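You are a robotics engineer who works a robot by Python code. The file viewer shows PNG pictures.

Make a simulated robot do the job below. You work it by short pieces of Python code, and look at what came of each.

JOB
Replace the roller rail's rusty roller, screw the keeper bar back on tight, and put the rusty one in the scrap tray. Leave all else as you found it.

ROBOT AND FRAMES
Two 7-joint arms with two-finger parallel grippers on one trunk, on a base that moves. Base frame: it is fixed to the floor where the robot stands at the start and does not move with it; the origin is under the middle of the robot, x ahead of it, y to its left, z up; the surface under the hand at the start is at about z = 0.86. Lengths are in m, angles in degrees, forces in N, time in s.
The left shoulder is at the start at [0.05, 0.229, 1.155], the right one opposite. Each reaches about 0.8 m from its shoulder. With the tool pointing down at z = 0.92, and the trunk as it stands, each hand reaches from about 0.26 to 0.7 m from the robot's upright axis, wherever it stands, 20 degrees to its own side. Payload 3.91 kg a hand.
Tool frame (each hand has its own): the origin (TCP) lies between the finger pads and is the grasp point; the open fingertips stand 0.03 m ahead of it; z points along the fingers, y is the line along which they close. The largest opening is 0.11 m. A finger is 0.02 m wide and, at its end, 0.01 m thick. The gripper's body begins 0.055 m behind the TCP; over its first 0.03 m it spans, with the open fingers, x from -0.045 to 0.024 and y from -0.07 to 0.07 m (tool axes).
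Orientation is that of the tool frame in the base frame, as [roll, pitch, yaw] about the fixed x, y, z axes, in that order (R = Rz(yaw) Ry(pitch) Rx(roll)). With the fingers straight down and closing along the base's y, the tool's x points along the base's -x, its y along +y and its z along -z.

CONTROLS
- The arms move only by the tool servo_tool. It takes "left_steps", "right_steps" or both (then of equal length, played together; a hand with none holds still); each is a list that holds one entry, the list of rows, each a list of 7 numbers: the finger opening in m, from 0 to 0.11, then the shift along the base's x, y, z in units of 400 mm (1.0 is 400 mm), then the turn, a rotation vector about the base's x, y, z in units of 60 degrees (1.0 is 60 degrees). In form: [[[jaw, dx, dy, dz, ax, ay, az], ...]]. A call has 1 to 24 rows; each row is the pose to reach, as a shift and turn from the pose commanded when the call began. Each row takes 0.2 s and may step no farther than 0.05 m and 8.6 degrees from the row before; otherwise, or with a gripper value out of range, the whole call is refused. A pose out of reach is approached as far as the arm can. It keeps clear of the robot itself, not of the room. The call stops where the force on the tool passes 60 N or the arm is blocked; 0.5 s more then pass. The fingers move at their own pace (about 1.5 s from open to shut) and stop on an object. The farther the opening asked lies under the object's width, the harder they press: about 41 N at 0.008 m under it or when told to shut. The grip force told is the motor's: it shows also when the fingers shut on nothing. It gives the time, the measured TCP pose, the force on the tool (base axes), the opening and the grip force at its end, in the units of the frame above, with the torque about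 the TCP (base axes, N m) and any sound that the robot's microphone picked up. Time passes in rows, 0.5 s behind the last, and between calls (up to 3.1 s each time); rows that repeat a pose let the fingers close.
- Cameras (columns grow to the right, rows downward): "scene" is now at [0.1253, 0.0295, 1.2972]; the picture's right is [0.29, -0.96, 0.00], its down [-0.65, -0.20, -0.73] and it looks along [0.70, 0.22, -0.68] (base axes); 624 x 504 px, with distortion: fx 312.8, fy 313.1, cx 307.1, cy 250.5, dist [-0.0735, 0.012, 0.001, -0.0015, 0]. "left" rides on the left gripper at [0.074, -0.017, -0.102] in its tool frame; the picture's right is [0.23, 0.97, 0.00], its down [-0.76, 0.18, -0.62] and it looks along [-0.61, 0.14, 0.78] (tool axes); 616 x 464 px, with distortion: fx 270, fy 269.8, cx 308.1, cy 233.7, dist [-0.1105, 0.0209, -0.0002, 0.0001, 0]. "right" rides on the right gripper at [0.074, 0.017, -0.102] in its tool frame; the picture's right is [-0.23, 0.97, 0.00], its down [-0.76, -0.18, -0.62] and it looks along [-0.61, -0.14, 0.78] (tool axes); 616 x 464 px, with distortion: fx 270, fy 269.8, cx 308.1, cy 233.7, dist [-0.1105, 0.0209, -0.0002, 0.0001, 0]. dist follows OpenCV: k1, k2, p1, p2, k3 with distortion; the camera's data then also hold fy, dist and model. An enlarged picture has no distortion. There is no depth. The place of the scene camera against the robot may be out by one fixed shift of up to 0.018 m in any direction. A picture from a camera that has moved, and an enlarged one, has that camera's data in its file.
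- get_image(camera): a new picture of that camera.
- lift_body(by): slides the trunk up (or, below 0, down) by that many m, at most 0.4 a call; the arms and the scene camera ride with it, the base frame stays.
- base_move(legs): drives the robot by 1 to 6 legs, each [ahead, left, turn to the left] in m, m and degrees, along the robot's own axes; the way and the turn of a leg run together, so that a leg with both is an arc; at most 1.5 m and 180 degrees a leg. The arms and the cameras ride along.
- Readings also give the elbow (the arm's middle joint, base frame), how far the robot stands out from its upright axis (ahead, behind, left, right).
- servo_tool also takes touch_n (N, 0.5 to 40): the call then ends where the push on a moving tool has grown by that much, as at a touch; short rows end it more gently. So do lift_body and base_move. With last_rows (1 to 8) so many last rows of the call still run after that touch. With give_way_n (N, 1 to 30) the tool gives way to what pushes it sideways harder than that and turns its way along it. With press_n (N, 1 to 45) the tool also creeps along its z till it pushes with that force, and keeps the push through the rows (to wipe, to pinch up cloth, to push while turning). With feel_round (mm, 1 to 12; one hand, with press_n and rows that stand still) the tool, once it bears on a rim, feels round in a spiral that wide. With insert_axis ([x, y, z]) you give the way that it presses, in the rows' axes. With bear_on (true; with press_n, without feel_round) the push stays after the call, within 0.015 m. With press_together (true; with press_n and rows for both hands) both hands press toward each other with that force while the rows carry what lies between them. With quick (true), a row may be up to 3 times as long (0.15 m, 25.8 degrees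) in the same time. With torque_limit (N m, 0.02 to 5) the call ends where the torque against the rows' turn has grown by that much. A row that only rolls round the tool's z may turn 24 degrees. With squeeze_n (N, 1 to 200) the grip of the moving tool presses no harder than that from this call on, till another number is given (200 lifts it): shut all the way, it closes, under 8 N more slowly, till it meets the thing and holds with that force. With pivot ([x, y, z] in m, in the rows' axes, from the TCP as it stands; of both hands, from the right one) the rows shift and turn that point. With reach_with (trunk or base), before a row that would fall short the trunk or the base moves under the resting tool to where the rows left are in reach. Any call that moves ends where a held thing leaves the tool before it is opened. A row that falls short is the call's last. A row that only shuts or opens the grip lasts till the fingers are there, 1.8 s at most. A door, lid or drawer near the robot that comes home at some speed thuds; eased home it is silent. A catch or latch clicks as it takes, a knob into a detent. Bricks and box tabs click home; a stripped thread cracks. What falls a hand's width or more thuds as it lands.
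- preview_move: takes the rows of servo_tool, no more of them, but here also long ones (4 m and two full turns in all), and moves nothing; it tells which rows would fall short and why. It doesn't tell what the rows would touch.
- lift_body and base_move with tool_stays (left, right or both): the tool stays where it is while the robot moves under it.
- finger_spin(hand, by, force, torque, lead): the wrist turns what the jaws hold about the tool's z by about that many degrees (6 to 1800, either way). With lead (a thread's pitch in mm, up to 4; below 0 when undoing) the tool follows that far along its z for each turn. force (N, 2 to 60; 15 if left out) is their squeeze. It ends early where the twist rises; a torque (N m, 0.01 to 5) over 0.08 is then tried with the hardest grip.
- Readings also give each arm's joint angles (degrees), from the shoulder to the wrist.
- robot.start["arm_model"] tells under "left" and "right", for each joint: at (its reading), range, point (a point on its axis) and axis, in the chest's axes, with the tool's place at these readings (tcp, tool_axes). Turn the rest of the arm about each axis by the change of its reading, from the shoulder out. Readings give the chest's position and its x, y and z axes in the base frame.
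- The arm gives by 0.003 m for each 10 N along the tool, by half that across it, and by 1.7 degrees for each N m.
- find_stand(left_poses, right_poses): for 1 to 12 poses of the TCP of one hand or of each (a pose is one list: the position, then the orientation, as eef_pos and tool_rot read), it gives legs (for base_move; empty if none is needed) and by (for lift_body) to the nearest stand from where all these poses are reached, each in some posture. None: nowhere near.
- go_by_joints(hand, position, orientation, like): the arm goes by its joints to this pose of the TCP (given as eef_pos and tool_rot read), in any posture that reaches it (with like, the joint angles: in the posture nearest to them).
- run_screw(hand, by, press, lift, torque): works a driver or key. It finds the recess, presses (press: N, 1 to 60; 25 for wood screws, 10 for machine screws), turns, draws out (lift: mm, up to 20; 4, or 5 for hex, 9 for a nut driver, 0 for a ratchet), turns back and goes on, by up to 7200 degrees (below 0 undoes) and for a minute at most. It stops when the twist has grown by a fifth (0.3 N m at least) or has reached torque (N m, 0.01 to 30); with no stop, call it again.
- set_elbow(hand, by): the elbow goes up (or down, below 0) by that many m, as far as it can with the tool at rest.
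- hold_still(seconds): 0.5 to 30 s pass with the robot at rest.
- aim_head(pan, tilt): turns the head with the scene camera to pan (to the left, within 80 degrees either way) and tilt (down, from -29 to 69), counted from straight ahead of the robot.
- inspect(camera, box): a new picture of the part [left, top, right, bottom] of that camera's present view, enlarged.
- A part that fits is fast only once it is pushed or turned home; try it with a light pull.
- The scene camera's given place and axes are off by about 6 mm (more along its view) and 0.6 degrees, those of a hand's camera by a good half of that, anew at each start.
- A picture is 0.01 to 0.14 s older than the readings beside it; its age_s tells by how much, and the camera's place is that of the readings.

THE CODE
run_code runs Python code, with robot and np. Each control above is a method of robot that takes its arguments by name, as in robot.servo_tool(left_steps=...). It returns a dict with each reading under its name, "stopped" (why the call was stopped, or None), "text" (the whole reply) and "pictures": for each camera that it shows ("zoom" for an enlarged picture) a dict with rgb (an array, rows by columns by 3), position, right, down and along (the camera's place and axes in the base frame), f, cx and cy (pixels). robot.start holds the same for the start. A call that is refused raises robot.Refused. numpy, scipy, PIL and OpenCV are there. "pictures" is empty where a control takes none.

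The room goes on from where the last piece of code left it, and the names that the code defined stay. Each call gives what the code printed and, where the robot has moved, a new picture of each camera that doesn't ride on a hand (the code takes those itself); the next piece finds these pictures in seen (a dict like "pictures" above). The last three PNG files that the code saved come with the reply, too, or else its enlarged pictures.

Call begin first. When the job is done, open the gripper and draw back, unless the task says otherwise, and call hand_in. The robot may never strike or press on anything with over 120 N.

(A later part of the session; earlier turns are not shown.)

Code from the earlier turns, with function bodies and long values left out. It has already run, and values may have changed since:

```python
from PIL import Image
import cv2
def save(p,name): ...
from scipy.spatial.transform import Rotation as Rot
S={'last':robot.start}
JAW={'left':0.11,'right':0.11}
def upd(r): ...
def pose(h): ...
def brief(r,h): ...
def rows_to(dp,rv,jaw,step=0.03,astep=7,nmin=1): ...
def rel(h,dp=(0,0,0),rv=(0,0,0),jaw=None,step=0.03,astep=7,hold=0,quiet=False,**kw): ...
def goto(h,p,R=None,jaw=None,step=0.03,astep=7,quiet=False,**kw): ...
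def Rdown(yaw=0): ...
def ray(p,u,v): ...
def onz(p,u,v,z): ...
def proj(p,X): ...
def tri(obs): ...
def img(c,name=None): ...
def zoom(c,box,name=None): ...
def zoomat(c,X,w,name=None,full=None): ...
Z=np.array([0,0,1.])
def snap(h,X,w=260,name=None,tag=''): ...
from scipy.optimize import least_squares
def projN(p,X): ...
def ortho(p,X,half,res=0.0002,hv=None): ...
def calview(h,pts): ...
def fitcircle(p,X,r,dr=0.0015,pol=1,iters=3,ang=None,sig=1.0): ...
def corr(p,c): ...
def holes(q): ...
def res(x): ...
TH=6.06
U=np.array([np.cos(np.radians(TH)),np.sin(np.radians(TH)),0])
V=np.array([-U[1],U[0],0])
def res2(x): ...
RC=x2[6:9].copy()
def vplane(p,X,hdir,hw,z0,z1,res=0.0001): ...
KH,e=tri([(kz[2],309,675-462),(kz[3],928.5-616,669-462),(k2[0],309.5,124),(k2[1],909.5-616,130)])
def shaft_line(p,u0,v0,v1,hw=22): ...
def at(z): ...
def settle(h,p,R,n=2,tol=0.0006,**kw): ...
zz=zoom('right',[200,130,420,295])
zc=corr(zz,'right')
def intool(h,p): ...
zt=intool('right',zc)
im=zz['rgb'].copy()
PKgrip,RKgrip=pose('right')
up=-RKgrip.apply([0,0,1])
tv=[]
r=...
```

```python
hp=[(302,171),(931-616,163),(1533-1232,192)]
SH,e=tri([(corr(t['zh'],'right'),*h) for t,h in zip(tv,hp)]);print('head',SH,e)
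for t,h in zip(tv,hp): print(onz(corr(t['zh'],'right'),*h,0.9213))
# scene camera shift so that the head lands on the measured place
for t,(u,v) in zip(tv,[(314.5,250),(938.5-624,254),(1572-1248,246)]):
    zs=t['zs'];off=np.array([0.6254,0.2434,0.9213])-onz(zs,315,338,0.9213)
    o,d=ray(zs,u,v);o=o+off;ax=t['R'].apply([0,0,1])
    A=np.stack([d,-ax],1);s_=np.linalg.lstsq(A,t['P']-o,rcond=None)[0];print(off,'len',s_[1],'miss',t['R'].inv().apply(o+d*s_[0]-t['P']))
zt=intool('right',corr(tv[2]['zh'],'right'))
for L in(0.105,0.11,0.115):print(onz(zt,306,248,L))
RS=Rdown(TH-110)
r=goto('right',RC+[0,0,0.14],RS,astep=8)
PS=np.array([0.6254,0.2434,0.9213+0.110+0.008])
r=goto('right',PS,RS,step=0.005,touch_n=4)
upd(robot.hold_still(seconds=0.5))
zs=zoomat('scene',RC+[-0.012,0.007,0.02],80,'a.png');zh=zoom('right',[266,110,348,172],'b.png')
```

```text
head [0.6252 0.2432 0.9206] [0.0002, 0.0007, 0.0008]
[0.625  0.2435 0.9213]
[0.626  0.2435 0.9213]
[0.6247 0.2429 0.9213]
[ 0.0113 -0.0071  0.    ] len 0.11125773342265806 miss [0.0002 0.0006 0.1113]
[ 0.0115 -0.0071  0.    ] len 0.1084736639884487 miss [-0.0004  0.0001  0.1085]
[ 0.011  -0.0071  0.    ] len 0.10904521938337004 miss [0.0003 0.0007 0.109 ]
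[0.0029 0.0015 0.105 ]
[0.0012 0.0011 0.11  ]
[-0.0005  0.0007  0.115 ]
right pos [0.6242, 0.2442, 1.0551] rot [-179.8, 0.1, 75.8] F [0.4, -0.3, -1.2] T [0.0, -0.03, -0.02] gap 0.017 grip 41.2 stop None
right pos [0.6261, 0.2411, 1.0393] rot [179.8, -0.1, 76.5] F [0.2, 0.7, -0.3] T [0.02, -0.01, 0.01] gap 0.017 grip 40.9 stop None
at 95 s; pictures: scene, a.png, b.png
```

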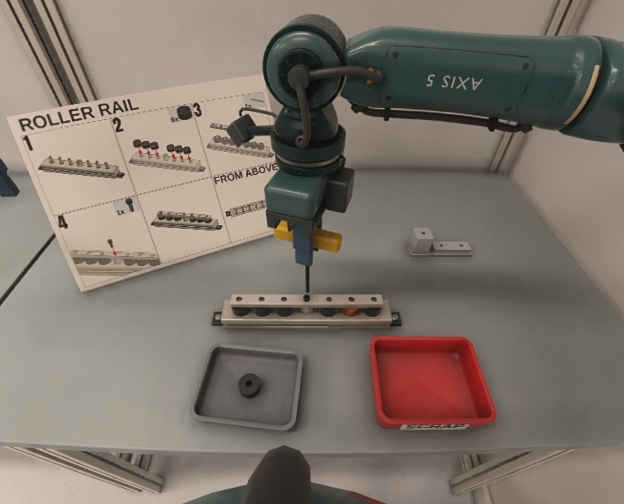

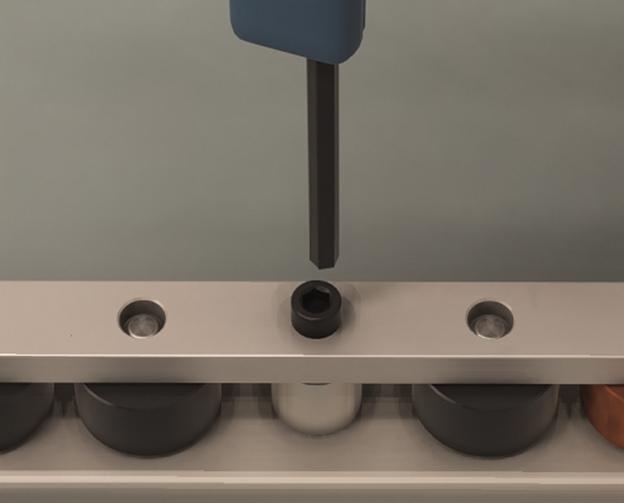

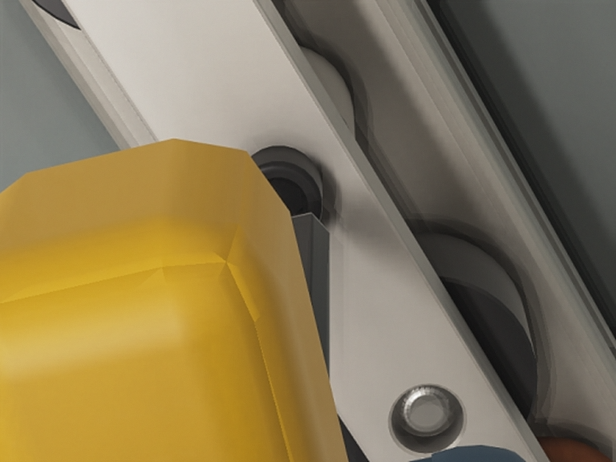

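```python
r=rel('right',[-0.0016,0.0014,-0.003],hold=2)
zs=zoomat('scene',RC+[-0.012,0.007,0.02],80,'a.png');zh=zoom('right',[266,110,348,172],'b.png')
```

```text
right pos [0.6243, 0.2449, 1.0361] rot [179.8, 0.0, 76.4] F [0.5, -0.2, -1.0] T [0.0, -0.02, -0.03] gap 0.017 grip 41.1 stop None
at 96 s; pictures: scene, a.png, b.png
```

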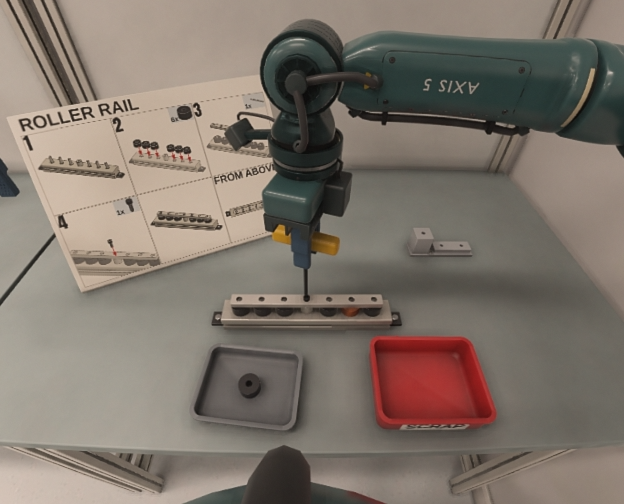

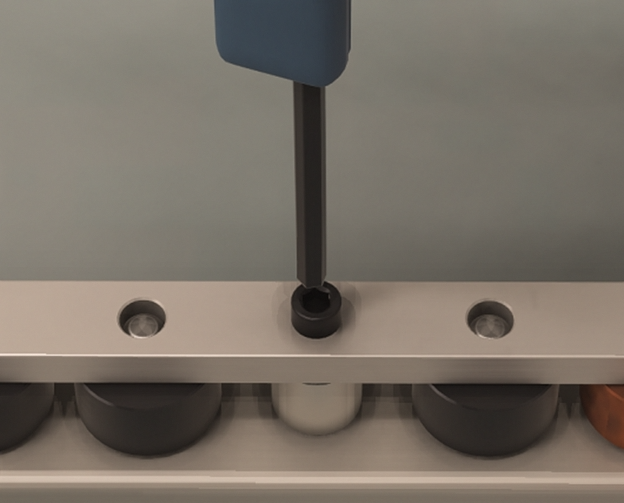

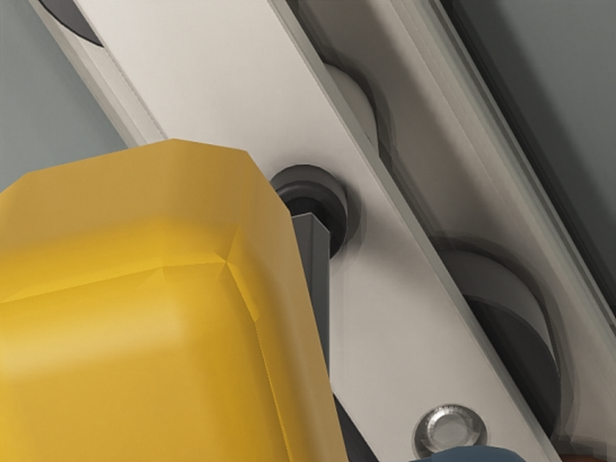

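```python
PS0,RS0=pose('right')
r=upd(robot.run_screw(hand='right',by=-720,press=10,lift=5))
print(r['text'])
zs=zoomat('scene',RC+[-0.012,0.007,0.02],80,'a.png');zh=zoom('right',[246,95,368,187],'b.png')
```

```text
clock: 157.8
left_eef_pos: [0.551, 0.597, 1.1217]
left_tool_rot: [-179.9, 0.0, 96.2]
left_force: [0.7, 0.6, 0.8]
left_torque: [0.01, 0.0, -0.01]
left_finger_gap: 0.1101
left_grasp_force: 0.0
left_joint angles: [-19.1, 118.0, 33.1, 109.5, 118.7, -91.5, -57.9]
left_elbow: [0.2702, 0.7132, 1.293]
right_eef_pos: [0.6245, 0.2422, 1.0349]
right_tool_rot: [179.9, 0.3, 90.6]
right_force: [-0.2, -0.1, -0.9]
right_torque: [-0.03, -0.02, 0.01]
right_finger_gap: 0.017
right_grasp_force: 41.2
right_joint angles: [98.2, 17.1, -86.8, 98.3, -81.5, 94.6, -2.1]
right_elbow: [0.5945, -0.0537, 1.1976]
trunk travel left (down, up): [-0.375, 0.128]
robot x, y, heading: [0.2181, 0.206, 6.6]
stands out: [0.469, 0.295, 0.571, 0.353]
chest position: [0.2155, 0.2054, 1.1544]
chest axes: [[0.9935, 0.1137, 0.0], [-0.1137, 0.9935, -0.0001], [0.0, 0.0001, 1.0]]
head pan, tilt: [-0.1, 45.1]
stops so far: 1
turned: -719.0
at 158 s; pictures: scene, a.png, b.png
```

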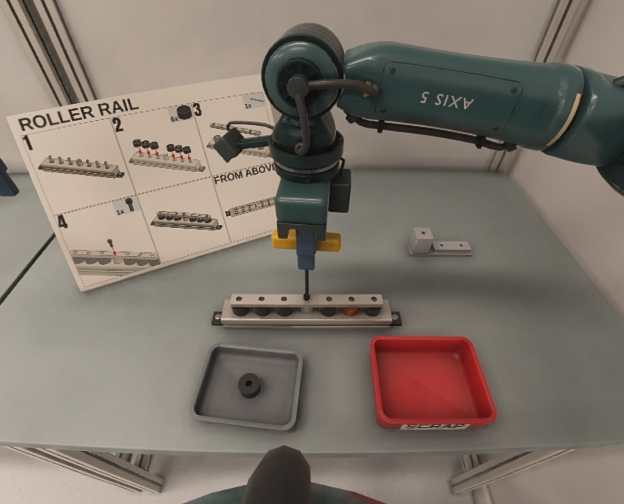

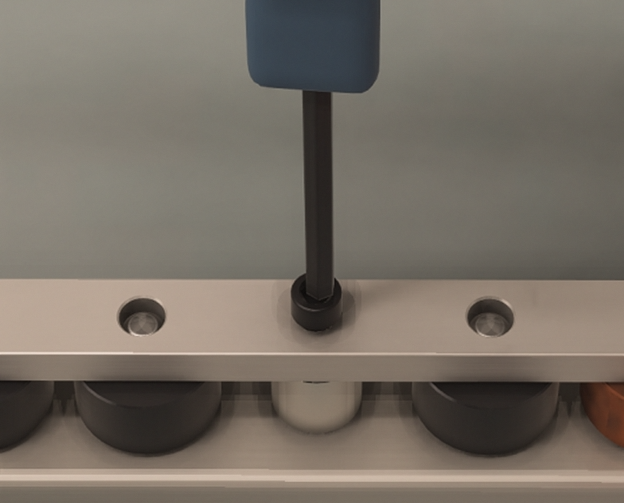

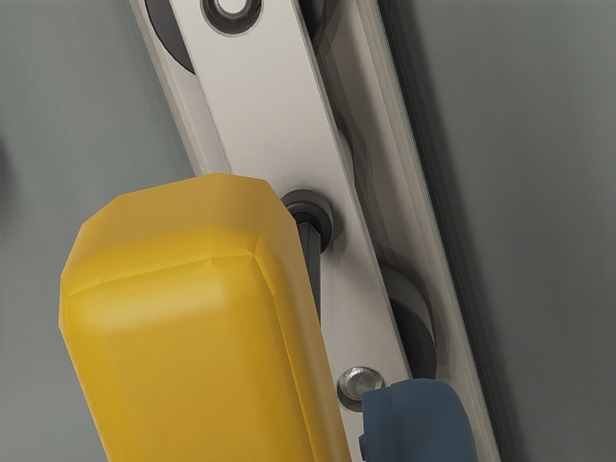

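```python
import time
t0=time.time()
r=rel('right',[0,0.0005,0.003],hold=1)
r=upd(robot.run_screw(hand='right',by=-1440,press=10,lift=5))
print(r['text'][r['text'].find('stops so far'):]);brief(r,'right');print(time.time()-t0)
zs=zoomat('scene',RC+[-0.012,0.007,0.02],80,'a.png');zh=zoom('right',[246,95,368,187],'b.png')
```

```text
right pos [0.6256, 0.2438, 1.0365] rot [179.9, 0.3, 90.5] F [0.8, 0.2, 0.3] T [0.04, -0.01, 0.0] gap 0.017 grip 41.0 stop None
stops so far: 1
turned: -261.0
right pos [0.6245, 0.2428, 1.04] rot [-179.7, 0.6, -136.8] F [-0.2, 0.0, -0.2] T [0.03, 0.01, 0.0] gap 0.017 grip 40.7 stop None
46.663795709609985
at 215 s; pictures: scene, a.png, b.png
```

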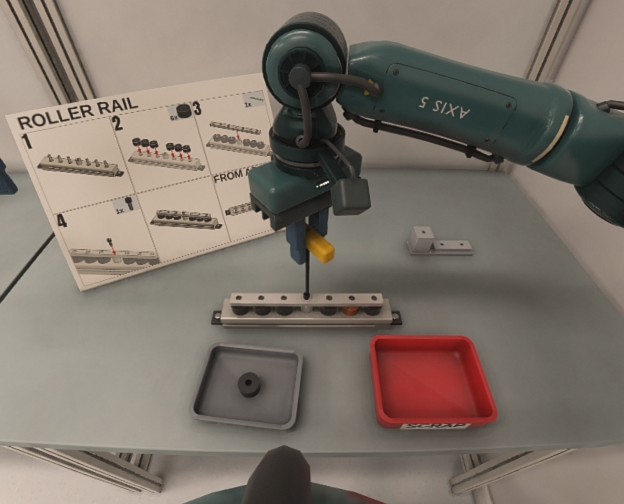

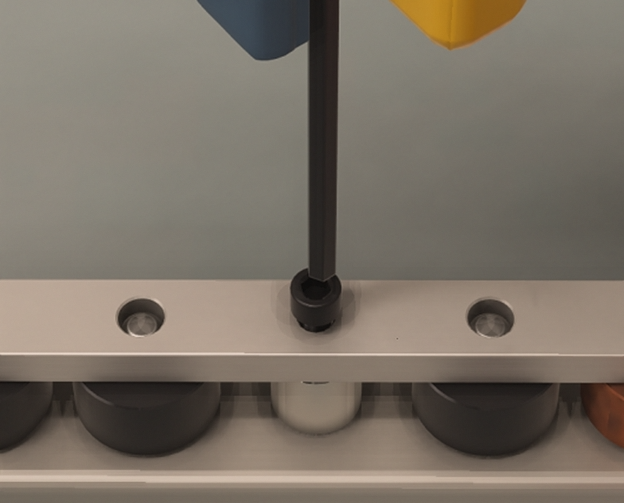

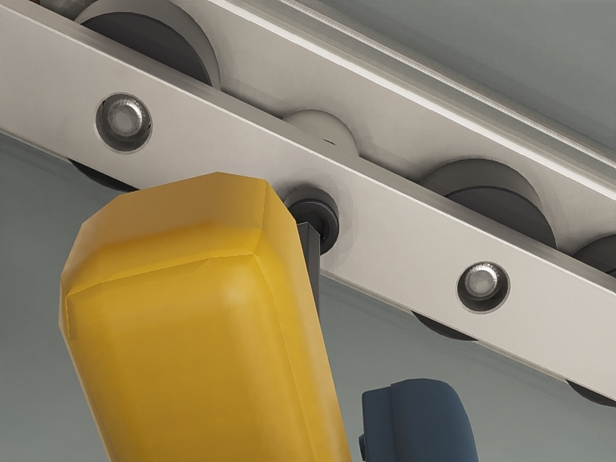

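```python
r=rel('right',[0,0,0.04],step=0.01)
RKv=Rdown(TH-1.0)
r=goto('right',[0.70,0.16,1.08],RKv)
r=goto('right',[0.8078,0.0400,1.06],RKv)
r=goto('right',[0.8078,0.0400,0.905+0.110+0.008],RKv,step=0.006,touch_n=4)
upd(robot.hold_still(seconds=0.5))
zs=zoomat('scene',KH+[-0.012,0.007,0.01],60,'a.png');zh=zoom('right',[266,110,348,172],'b.png')
```

```text
right pos [0.6241, 0.2434, 1.078] rot [-179.8, 0.6, -136.8] F [0.9, -0.3, 0.5] T [0.01, 0.03, -0.05] gap 0.017 grip 40.9 stop None
right pos [0.6999, 0.1579, 1.0807] rot [180.0, 0.4, -175.3] F [-0.6, 0.1, -0.2] T [-0.01, -0.01, -0.04] gap 0.017 grip 41.3 stop None
right pos [0.8088, 0.0406, 1.0613] rot [179.8, -0.4, -174.8] F [0.1, -0.1, -0.8] T [-0.02, 0.04, 0.0] gap 0.017 grip 40.4 stop None
right pos [0.8072, 0.0412, 1.0224] rot [-179.6, 0.2, -174.8] F [0.2, -0.8, -0.6] T [-0.03, -0.04, 0.0] gap 0.017 grip 41.2 stop None
at 222 s; pictures: scene, a.png, b.png
```

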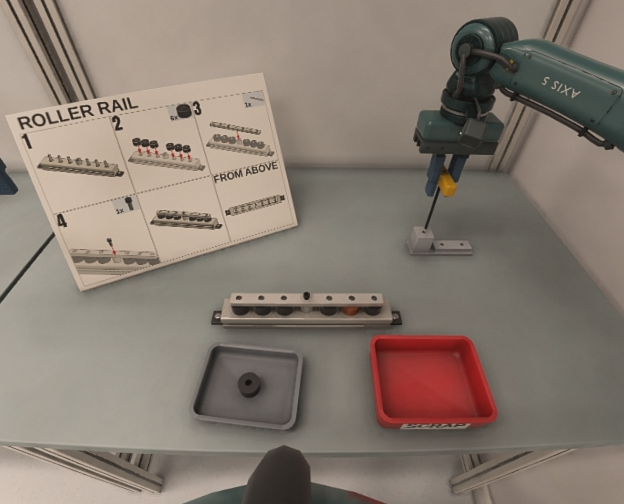

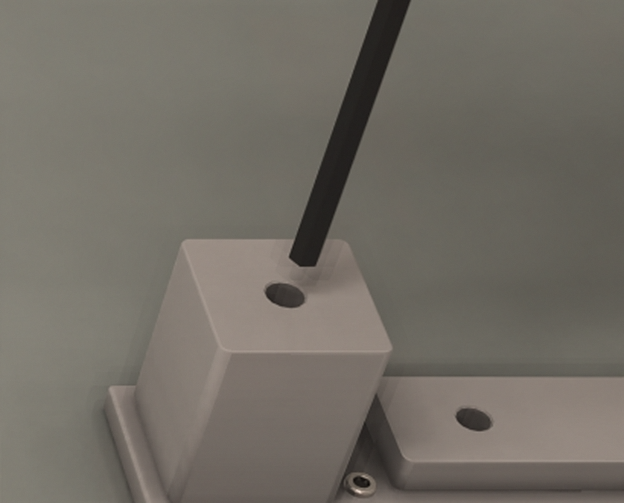

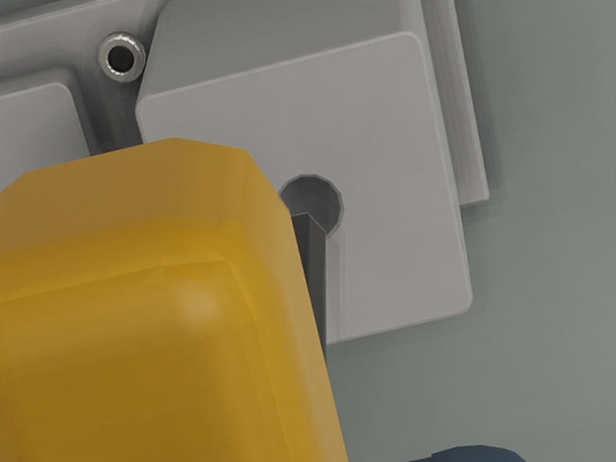

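```python
def offs(X,obs):
    # obs: (picture, pixel of moving thing, pixel of target) -> shift that brings the thing to the target
    A=[];b=[]
    for p,a,t in obs:
        o,d=ray(p,*t);Xc=o+d*np.linalg.norm(np.array(X)-o)
        J=np.stack([(proj(p,Xc+e*1e-3)-proj(p,Xc-e*1e-3))/2e-3 for e in np.eye(3)],1)
        A.append(J);b+=list(np.array(t,float)-np.array(a,float))
    A=np.vstack(A);s=np.linalg.lstsq(A,b,rcond=None)[0]
    return s,A@s-b
dd,e=offs(KH,[(zs,(303,261),(284.5,295)),(zh,(301,232),(310,207))]);print(dd,e)
r=rel('right',[dd[0],dd[1],dd[2]+0.003],hold=2)
zs=zoomat('scene',KH+[-0.012,0.007,0.01],60,'a.png');zh=zoom('right',[266,110,348,172],'b.png')
```

```text
[ 0.0004  0.0009 -0.0091] [0.2571 0.128  0.1725 0.0505]
right pos [0.8066, 0.0413, 1.016] rot [-179.6, 0.2, -174.8] F [-0.5, -0.2, 0.0] T [-0.03, 0.0, 0.0] gap 0.017 grip 41.5 stop None
at 222 s; pictures: scene, a.png, b.png
```

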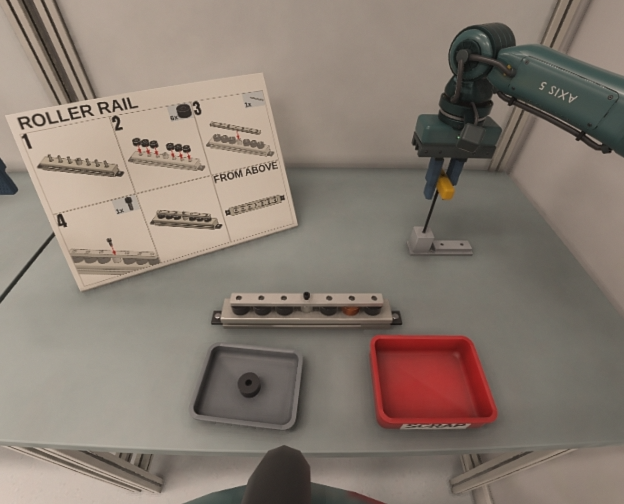

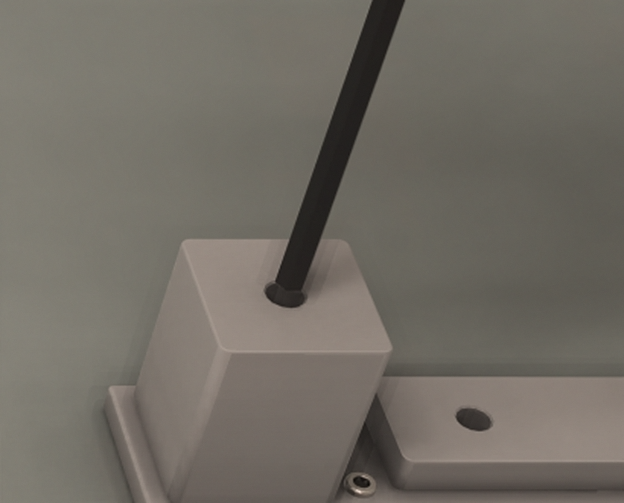

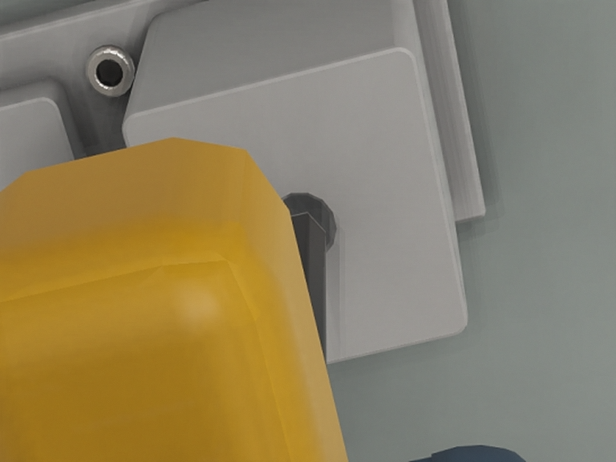

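```python
r=rel('right',[0,0,-0.046],step=0.002,touch_n=3)
zs=zoomat('scene',KH+[-0.012,0.007,0.03],100,'a.png')
```

```text
right pos [0.8077, 0.0432, 0.9732] rot [-179.6, 0.2, -174.8] F [0.1, 0.1, 0.7] T [-0.02, -0.01, 0.01] gap 0.017 grip 40.7 stop stopped in row 23 (right hand): the force on the tool changed by as much as was asked; the commanded pose now lies on the row's line, as far along as the tool got
at 228 s; pictures: scene, a.png
```

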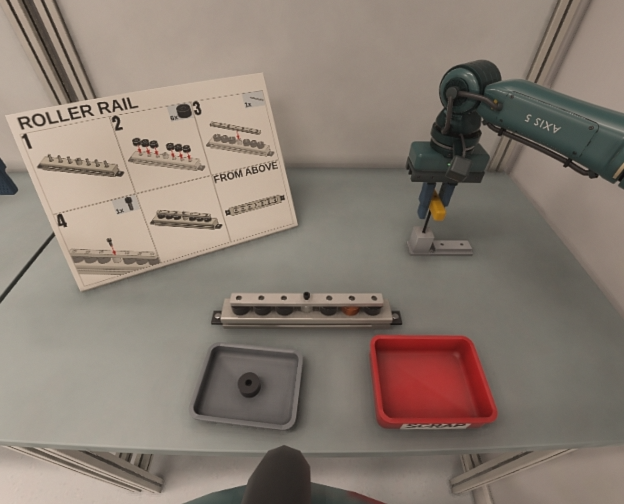

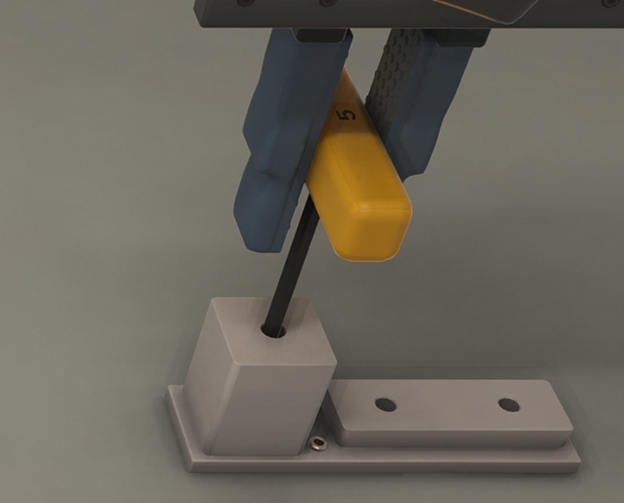

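```python
r=rel('right',jaw=0.04,hold=3)
r=rel('right',[0,0,0.075],step=0.015)
zk2=zoomat('scene',KH+[-0.012,0.007,0.04],100,'c.png')
RS=Rdown(TH-90)
r=goto('right',[0.66,0.20,1.05],RS,jaw=0.025)
SC=np.array([0.6252,0.2432,0.9243])
r=goto('right',[SC[0],SC[1],0.975],RS)
r=goto('right',[SC[0],SC[1],0.958],RS,step=0.005,touch_n=4)
upd(robot.hold_still(seconds=0.5))
zs=zoomat('scene',RC+[-0.012,0.007,0.02],80,'a.png');zh=zoom('right',[246,130,368,222],'b.png')
```

```text
right pos [0.8077, 0.0432, 0.9732] rot [-179.6, 0.2, -174.8] F [0.0, 0.3, 0.9] T [-0.01, 0.01, 0.05] gap 0.0402 grip 0.1 stop None
right pos [0.8082, 0.0424, 1.0489] rot [-179.6, 0.2, -174.8] F [-0.3, 0.1, -0.2] T [0.0, -0.02, 0.01] gap 0.0402 grip 0.0 stop None
right pos [0.6588, 0.1992, 1.0501] rot [179.6, 0.0, 96.0] F [-0.9, -0.6, -0.4] T [-0.01, -0.03, 0.01] gap 0.0251 grip 0.0 stop None
right pos [0.6261, 0.2424, 0.9746] rot [-180.0, 0.0, 96.1] F [0.1, 0.7, 1.2] T [0.02, -0.01, -0.03] gap 0.0251 grip 0.0 stop None
right pos [0.6246, 0.2444, 0.9574] rot [-180.0, 0.0, 96.1] F [0.3, 1.0, -0.8] T [-0.01, -0.03, -0.01] gap 0.0251 grip 0.0 stop None
at 236 s; pictures: scene, c.png, a.png, b.png
```

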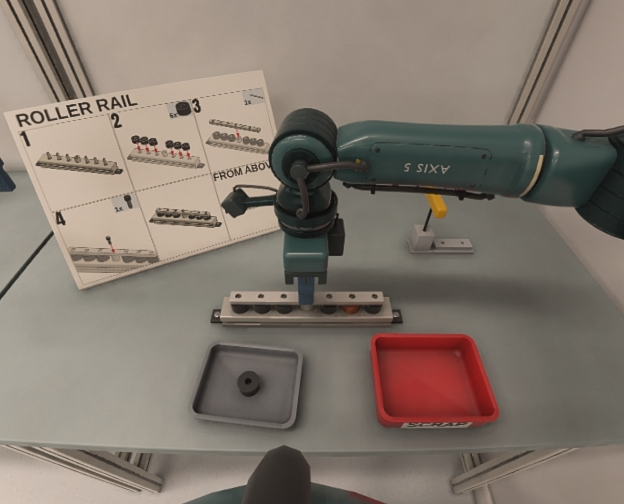

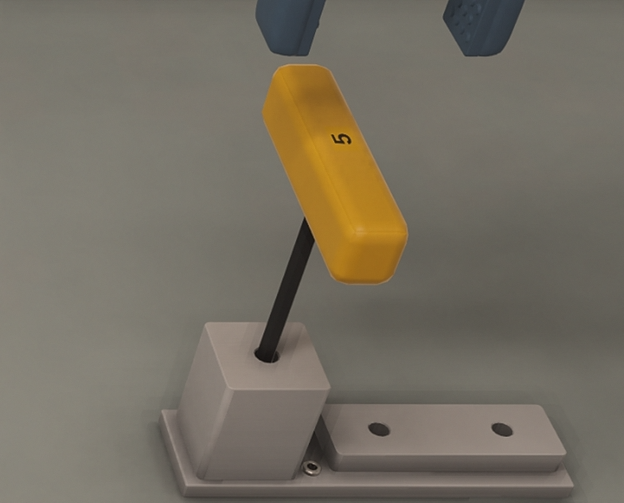

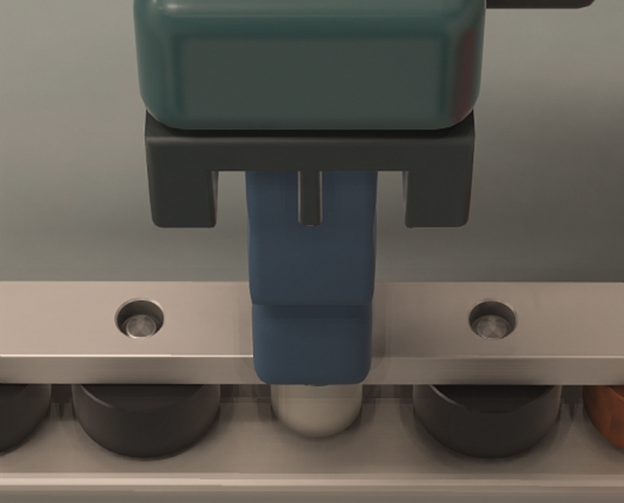

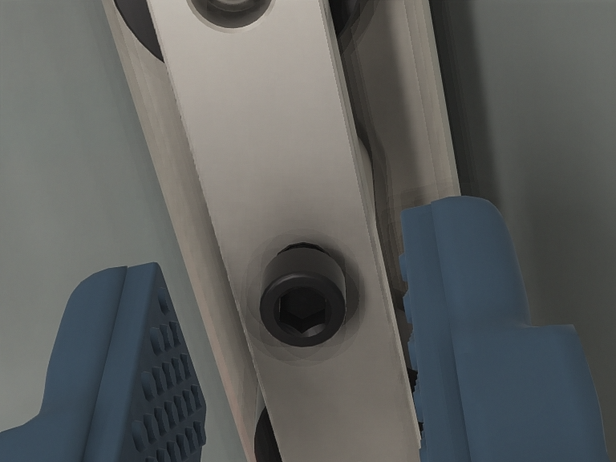

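```python
zc=corr(zh,'right');X=onz(zc,302.5,310,0.9243);P,R=pose('right');print(X,X-P,R.inv().apply(X-P))
dd=X-P
r=rel('right',[dd[0],dd[1],0.9480-P[2]],step=0.002,touch_n=3)
zh=zoom('right',[246,130,368,222],'b.png')
r=upd(robot.finger_spin(hand='right',by=-720,lead=-1.0))
print(r['text'][r['text'].find('stops so far'):]);brief(r,'right')
zs=zoomat('scene',RC+[-0.012,0.007,0.02],80,'a.png');zh=zoom('right',[246,130,368,222],'c.png')
```

```text
[0.6255 0.2443 0.9243] [ 0.0008 -0.0002 -0.0333] [-0.0003  0.0008  0.0333]
right pos [0.625, 0.2452, 0.949] rot [-180.0, 0.0, 96.1] F [0.4, -0.6, -0.5] T [-0.01, 0.02, -0.01] gap 0.0251 grip 0.0 stop None
stops so far: 1
fingers rolled: -500.0
strokes: 4
stopped: it has come off its thread and is still held
right pos [0.6254, 0.2446, 0.9535] rot [179.5, -0.3, -124.4] F [0.1, -0.1, 0.0] T [-0.01, 0.03, 0.0] gap 0.0088 grip 14.8 stop it has come off its thread and is still held
at 270 s; pictures: scene, b.png, a.png, c.png
```

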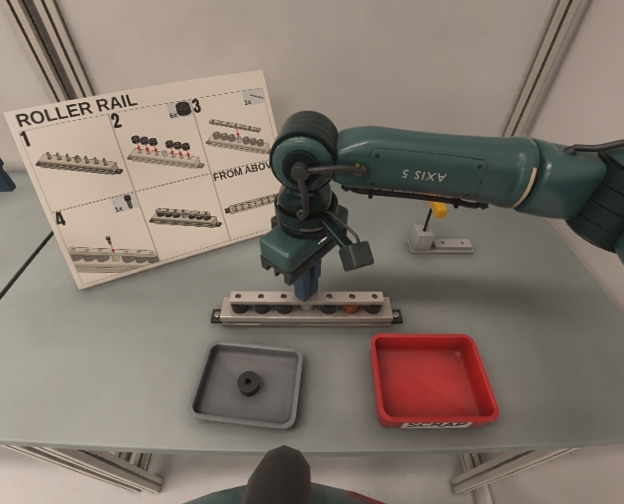

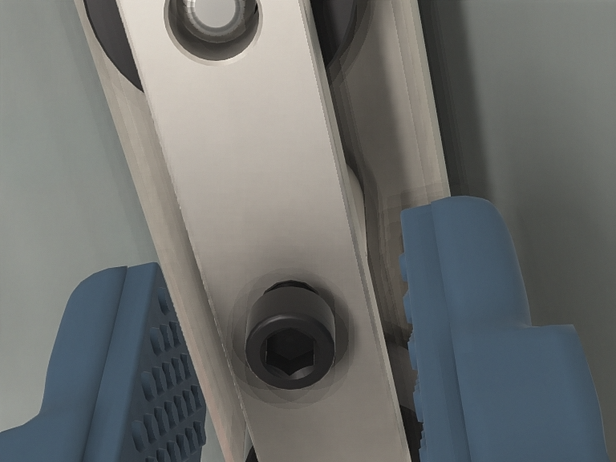

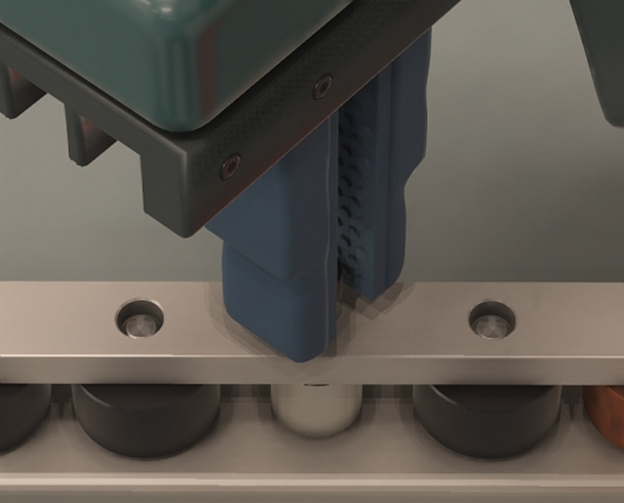

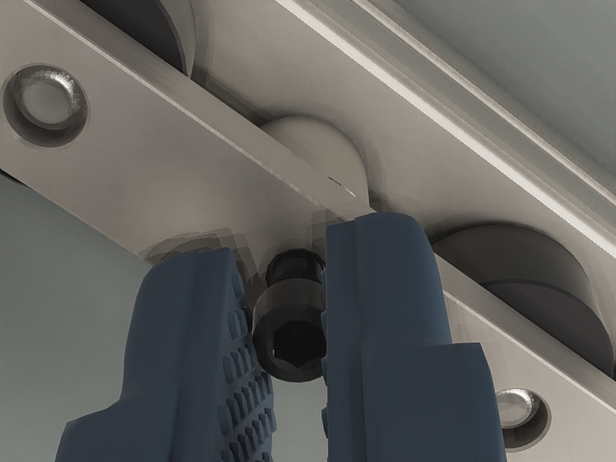

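```python
JAW['right']=0.0
r=rel('right',[0,0,-0.002],step=0.0005,touch_n=1.5,squeeze_n=15)
r=rel('right',jaw=0.025,hold=2)
zh=zoom('right',[246,130,368,222],'c.png')
r=rel('right',[0,0,0.06],step=0.01,squeeze_n=200)
r=goto('right',RC-0.22*V-0.02*U+0.16*Z,Rdown(TH),jaw=0.06);print(r['stands out'],r['right_elbow'])
zs=zoomat('scene',RC+[-0.012,0.007,0.0],80,'a.png')
```

```text
right pos [0.6256, 0.2434, 0.953] rot [179.5, -0.3, -124.4] F [0.3, 0.3, 0.0] T [-0.01, -0.02, 0.02] gap 0.0088 grip 14.5 stop None
right pos [0.6256, 0.2434, 0.953] rot [179.5, -0.3, -124.4] F [0.1, -0.9, 0.4] T [0.04, 0.01, 0.02] gap 0.0249 grip 0.2 stop None
right pos [0.624, 0.2441, 1.0117] rot [179.5, -0.3, -124.4] F [0.8, 0.2, 0.3] T [-0.01, -0.01, -0.01] gap 0.0249 grip 0.0 stop None
right pos [0.6302, 0.0257, 1.0777] rot [-179.9, 0.0, -173.9] F [-0.4, 0.6, 0.0] T [-0.03, 0.01, 0.01] gap 0.0598 grip 0.0 stop None
[0.449, 0.295, 0.57, 0.536] [0.5057, -0.2353, 1.1822]
at 276 s; pictures: scene, c.png, a.png
```

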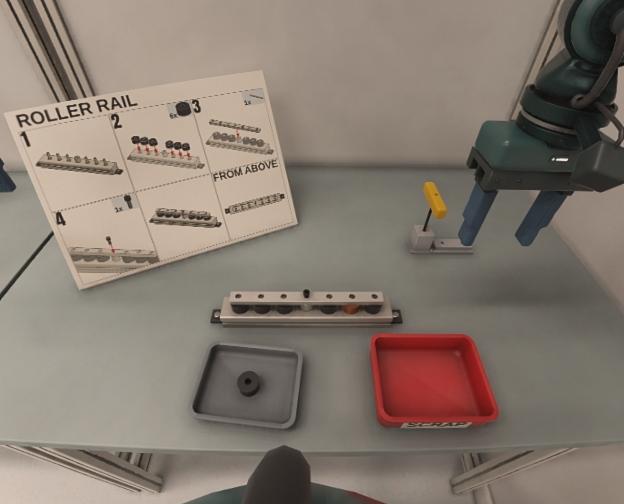

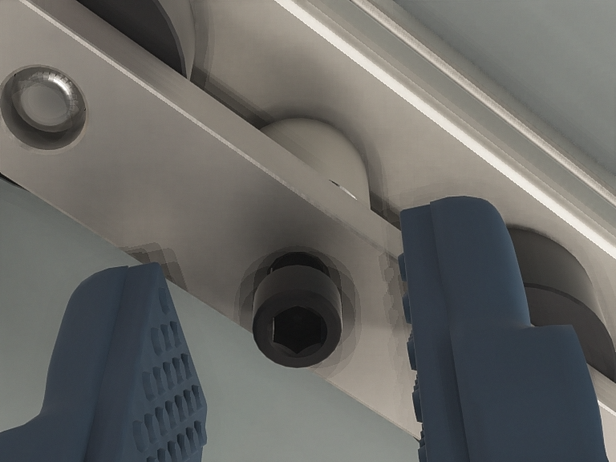

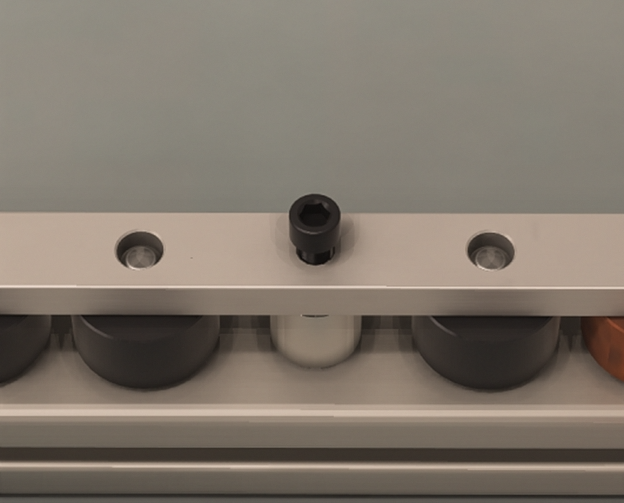

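```python
RB=Rdown(5.8-90)
def preview(h,p,R):
    p0,R0=pose(h);rv=(R*R0.inv()).as_rotvec(degrees=True)
    rows=rows_to(np.array(p)-p0,rv,JAW[h],0.04,8)
    return robot.preview_move(**{h+'_steps':[[[float(a) for a in r] for r in rows]]})['text']
PLhome,RLhome=pose('left')
print(preview('left',RC+0.10*Z,RB))
r=goto('left',RC+0.13*V+0.14*Z-0.03*U,RB,jaw=0.04);print(r['left_elbow'],r['left_joint angles'])
r=goto('left',RC+0.075*Z,RB);print(r['left_elbow'],r['left_joint angles'])
upd(robot.hold_still(seconds=0.5))
pl=img('left','a.png')
zl=zoomat('left',RC,150,'b.png',pl)
```

```text
left hand would fall short: row 8, 9, 10 (row 8: joint 1, 2 at its end (1 is at the shoulder); short by 0.039 m and 0.0 degrees; another posture of the arm reaches the last pose; with reach_with the robot looks for a place from which the rows are in reach)
left pos [0.5809, 0.3693, 1.0574] rot [-179.7, -0.3, 95.8] F [-0.9, 0.1, 0.1] T [-0.01, -0.02, 0.03] gap 0.0396 grip 0.1 stop None
[0.4253, 0.6126, 1.3222] [-47.6, 147.1, 60.0, 114.2, 121.2, -74.1, -23.5]
left pos [0.5901, 0.3441, 1.0431] rot [180.0, -0.1, 95.9] F [-0.1, 0.7, -0.5] T [0.01, 0.01, -0.01] gap 0.0396 grip 0.0 stop None
[0.4693, 0.6167, 1.253] [-66.4, 146.9, 79.2, 112.1, 109.1, -85.1, -14.4]
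at 279 s; pictures: scene, a.png, b.png
```

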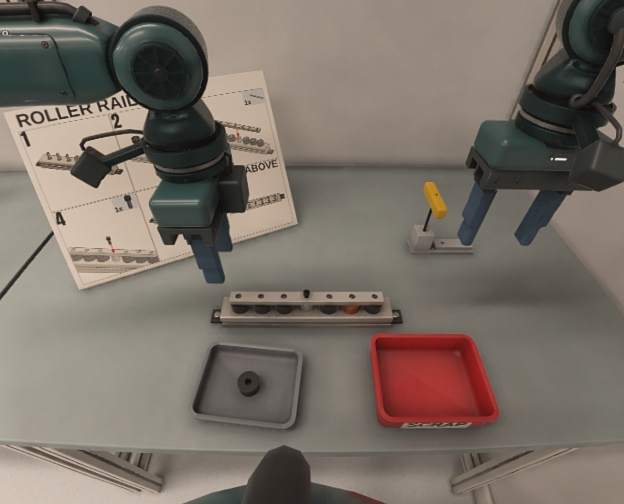

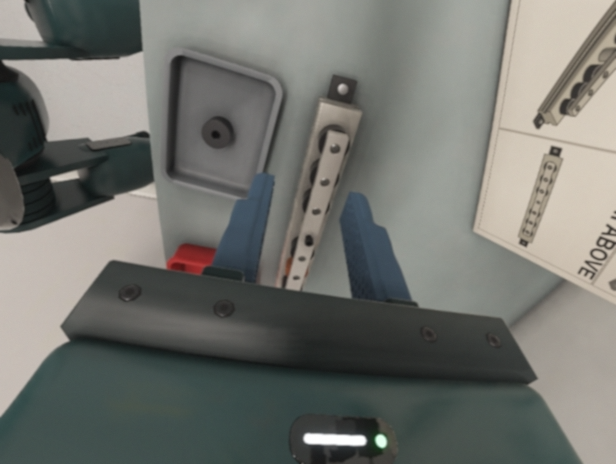

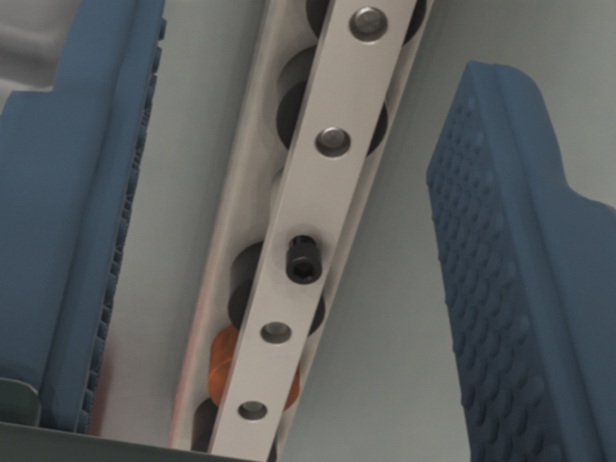

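```python
r=goto('left',[0.50,0.52,1.12],RB);print(r['left_elbow'],r['left_joint angles'])
AM=robot.start['arm_model']
def fk(h,q):
    m=AM[h];Rr=np.eye(3);t=np.zeros(3);pts=[]
    for a,p,q0,qq in zip(m['axis'],m['point'],m['at'],q):
        p=np.array(p);pts.append(Rr@p+t)
        Ri=Rot.from_rotvec(np.array(a)/np.linalg.norm(a)*np.radians(qq-q0)).as_matrix()
        t=Rr@(p-Ri@p)+t;Rr=Rr@Ri
    cp=np.array(S['last']['chest position']);ca=np.array(S['last']['chest axes']).T
    tcp=cp+ca@(Rr@np.array(m['tcp'])+t);Rt=ca@Rr@np.array(m['tool_axes']).T
    return tcp,Rot.from_matrix(Rt),[cp+ca@p for p in pts]
qL=np.array(r['left_joint angles']);print(fk('left',qL)[0],fk('left',qL)[1].as_euler('xyz',degrees=True))
def ik(h,p,R,q0):
    rg=np.array(AM[h]['range'])
    f=lambda q:np.r_[(fk(h,q)[0]-p)*1000,(fk(h,q)[1]*R.inv()).as_rotvec(degrees=True)*3,(q-q0)*0.02]
    return least_squares(f,np.clip(q0,rg[:,0]+1,rg[:,1]-1),bounds=(rg[:,0],rg[:,1])).x
qT=ik('left',np.array([0.50,0.52,1.12]),RB,np.array([105,60,-85,110,105,-85,-50.]));print(qT,fk('left',qT)[0])
for s_ in np.linspace(0,1,9):
    t,Rr,pts=fk('left',qL+(qT-qL)*s_);print(t,Rr.apply([0,0,1]),pts[3])
print(ik('left',RC+0.02*Z,RB,np.array([95,20,-85,95,95,-90,0.])))
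```

```text
left pos [0.5014, 0.5201, 1.1187] rot [179.8, 0.2, 95.7] F [0.1, 0.7, 0.4] T [0.02, -0.01, -0.01] gap 0.0396 grip 0.0 stop None
[0.2928, 0.7293, 1.2395] [-41.0, 110.9, 69.2, 124.6, 118.3, -101.1, -35.5]
[0.5014 0.5206 1.118 ] [179.8866   0.295   95.7941]
[ 115.5868   69.9253  -83.7436  124.6256  115.5184 -109.1662  -31.1478] [0.5  0.52 1.12]
[0.5014 0.5206 1.118 ] [ 0.0025 -0.0049 -1.    ] [0.2948 0.7293 1.2394]
[0.4869 0.5579 1.1229] [ 0.0214 -0.005  -0.9998] [0.2526 0.7358 1.2349]
[0.4734 0.5814 1.1196] [ 0.0382 -0.0553 -0.9977] [0.223  0.741  1.2143]
[0.4669 0.5892 1.1107] [ 0.0516 -0.1304 -0.9901] [0.2114 0.7451 1.1858]
[0.4693 0.5826 1.1016] [ 0.0537 -0.2006 -0.9782] [0.2188 0.7478 1.1592]
[0.4778 0.5658 1.0973] [ 0.0404 -0.2377 -0.9705] [0.2414 0.7486 1.1437]
[0.488  0.5451 1.0995] [ 0.0183 -0.2202 -0.9753] [0.2717 0.7469 1.1453]
[0.496  0.5276 1.1074] [ 0.0015 -0.139  -0.9903] [0.3    0.7419 1.1661]
[0.5  0.52 1.12] [ 0. -0. -1.] [0.317  0.7333 1.2034]
[ 88.904   14.2999 -92.6742  97.0321  88.5807 -87.204   -7.9296]
at 281 s; pictures: scene
```

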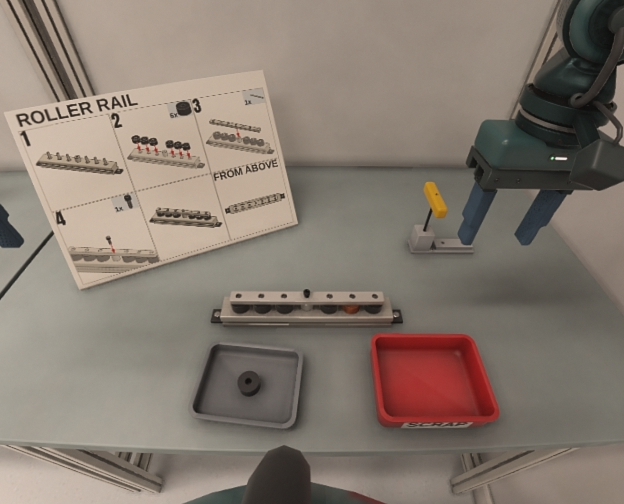

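```python
r=upd(robot.go_by_joints(hand='left',position=[0.50,0.52,1.12],orientation=[float(a) for a in RB.as_euler('xyz',degrees=True)],like=[float(a) for a in qT]));brief(r,'left');print(r['left_joint angles'],r['left_elbow'])
pv=preview('left',RC+0.075*Z,RB);print(pv)
if 'short' not in pv or 'no row' in pv.lower():
    r=goto('left',RC+0.10*V+0.13*Z-0.03*U,RB,jaw=0.04)
    r=goto('left',RC+0.075*Z,RB);print(r['left_elbow'],r['left_joint angles'])
    upd(robot.hold_still(seconds=0.5))
    pl=img('left','a.png')
    zl=zoomat('left',RC,150,'b.png',pl)
```

```text
left pos [0.5007, 0.5193, 1.1196] rot [-179.9, -0.1, 95.7] F [0.3, -0.1, -0.2] T [-0.01, 0.02, -0.01] gap 0.0396 grip 0.0 stop None
[111.2, 69.7, -79.0, 124.7, 114.9, -110.6, -30.5] [0.3215, 0.7304, 1.1982]
every row is in reach
left pos [0.5834, 0.3389, 1.0442] rot [179.9, 0.2, 95.8] F [0.0, -0.3, 0.3] T [0.02, 0.0, -0.01] gap 0.0396 grip 0.1 stop None
left pos [0.6248, 0.2447, 0.9932] rot [-179.9, -0.2, 95.8] F [-1.0, -0.2, -0.4] T [-0.02, -0.01, 0.02] gap 0.0396 grip 0.0 stop None
[0.5313, 0.5316, 1.1863] [98.2, 14.6, -92.4, 97.0, 97.9, -88.8, -8.6]
at 291 s; pictures: scene, a.png, b.png
```

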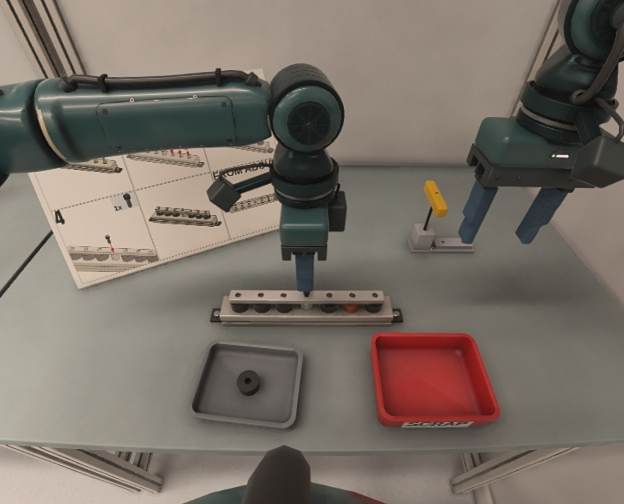

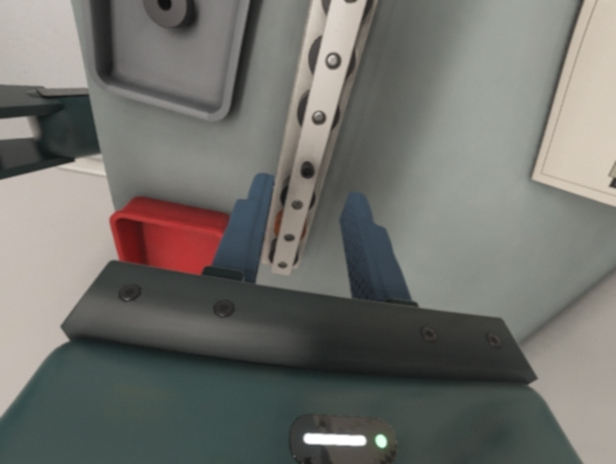

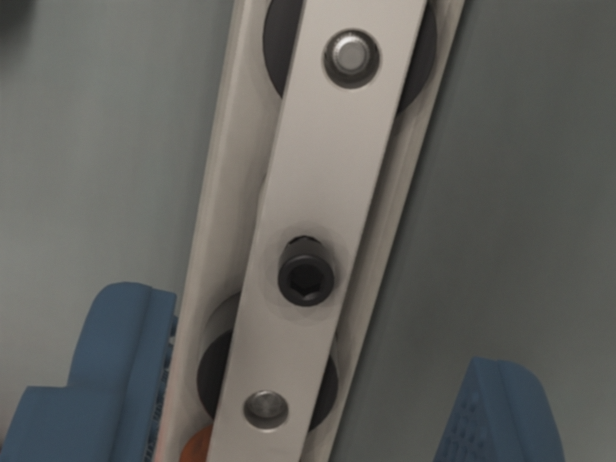

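```python
def barholes(h,ks,z=0.9153,ctr=None,c=None):
    full=img(h);out={}
    for k in ks:
        X=(RC if ctr is None else ctr)+k*0.0335*V;X[2]=z
        u,v=proj(full,X)
        if not(15<u<600 and 15<v<450):continue
        zp=corr(zoomat(h,X,100,None,full),h)
        best=None
        for dx in(-2,0,2):
            for dy in(-2,0,2):
                o=fitcircle(zp,X+[dx*1e-3,dy*1e-3,0],0.0046,0.0013)
                if abs(o[1]-0.0046)<0.0005 and(best is None or o[2]>best[2]):best=o
        if best: out[k]=best;print(k,best[0],round(best[1]*1000,2),round(best[2],2))
    return out
o=barholes('left',[2,1,-1,-2,-3])
pts=np.array([v[0] for v in o.values()]);ks=np.array(list(o.keys()));cf=np.polyfit(ks,pts[:,:2],1);print('ctr',cf[1],'yaw',np.degrees(np.arctan2(-cf[0,0],cf[0,1])),'pitch',np.linalg.norm(cf[0]))
r=goto('left',[0.6253,0.2434,0.955],RB,step=0.01)
r=goto('left',[0.6253,0.2434,0.9358],RB,step=0.003,touch_n=3)
upd(robot.hold_still(seconds=0.5))
zl=zoom('left',[228,110,388,230],'b.png')
zs=zoomat('scene',RC+[-0.012,0.007,0.0],80,'a.png')
```

```text
2 [0.6181 0.308  0.9153] 4.68 0.63
1 [0.6217 0.2741 0.9153] 4.53 0.86
-1 [0.6289 0.206  0.9153] 4.29 0.43
-2 [0.6348 0.1788 0.9153] 4.71 0.37
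-3 [0.6356 0.1382 0.9153] 4.52 0.94
ctr [0.6256 0.2411] yaw 6.345358321024982 pitch 0.03363623145166977
left pos [0.6256, 0.2412, 0.9545] rot [179.9, 0.1, 95.8] F [0.6, 0.2, 0.2] T [0.02, -0.04, -0.01] gap 0.0396 grip 0.0 stop None
left pos [0.6269, 0.2451, 0.9355] rot [-180.0, -0.6, 95.8] F [1.5, 0.7, -0.7] T [0.0, 0.03, -0.02] gap 0.0396 grip 0.1 stop None
at 294 s; pictures: scene, b.png, a.png
```

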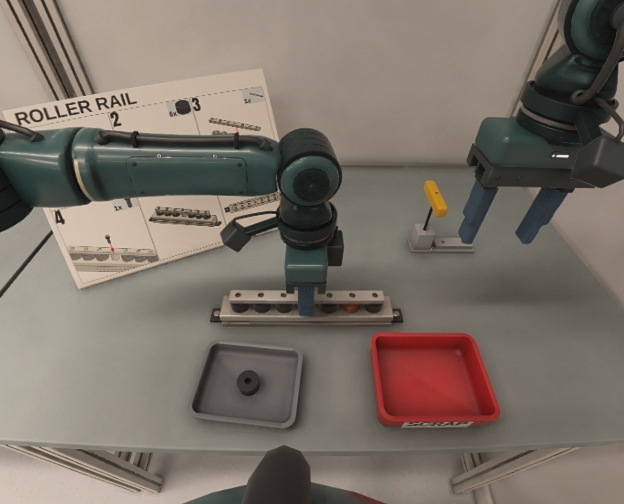

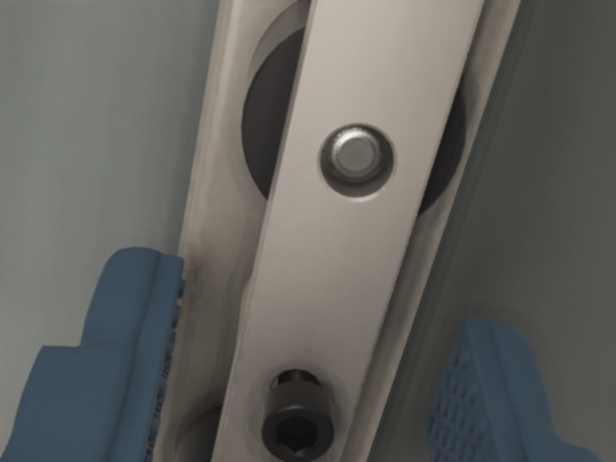

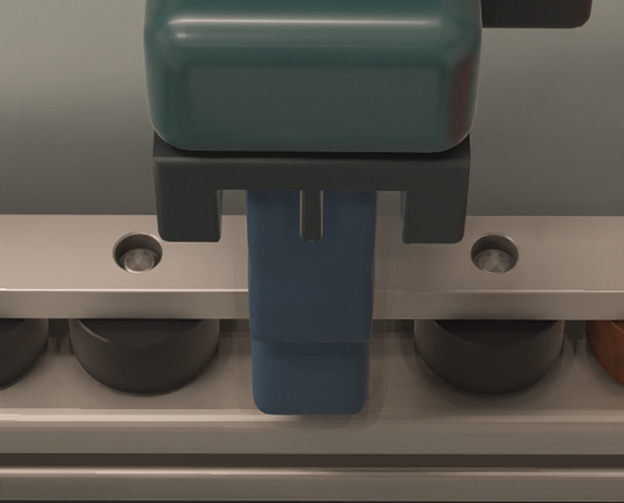

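```python
RB=Rdown(6.0-90)
P,R=pose('left')
r=rel('left',(np.array([0.6253,0.2434,0.9355])-P)*0.7,(RB*R.inv()).as_rotvec(degrees=True)*0.7,hold=2)
r=rel('left',jaw=0.0,hold=3,squeeze_n=25)
r=upd(robot.hold_still(seconds=1.0));brief(r,'left')
zl=zoom('left',[228,110,388,230],'b.png')
```

```text
left pos [0.6261, 0.2433, 0.9347] rot [180.0, 0.1, 95.7] F [0.5, 0.3, 0.6] T [-0.02, 0.01, 0.0] gap 0.0396 grip 0.0 stop None
left pos [0.6246, 0.2444, 0.9336] rot [-179.9, 0.0, 95.9] F [-3.0, 0.2, -0.7] T [-0.01, -0.05, 0.04] gap 0.0177 grip 24.3 stop None
left pos [0.6246, 0.2444, 0.9336] rot [-179.9, 0.0, 95.9] F [-2.8, -1.0, -0.1] T [-0.02, -0.02, 0.05] gap 0.0177 grip 24.5 stop None
at 298 s; pictures: scene, b.png
```

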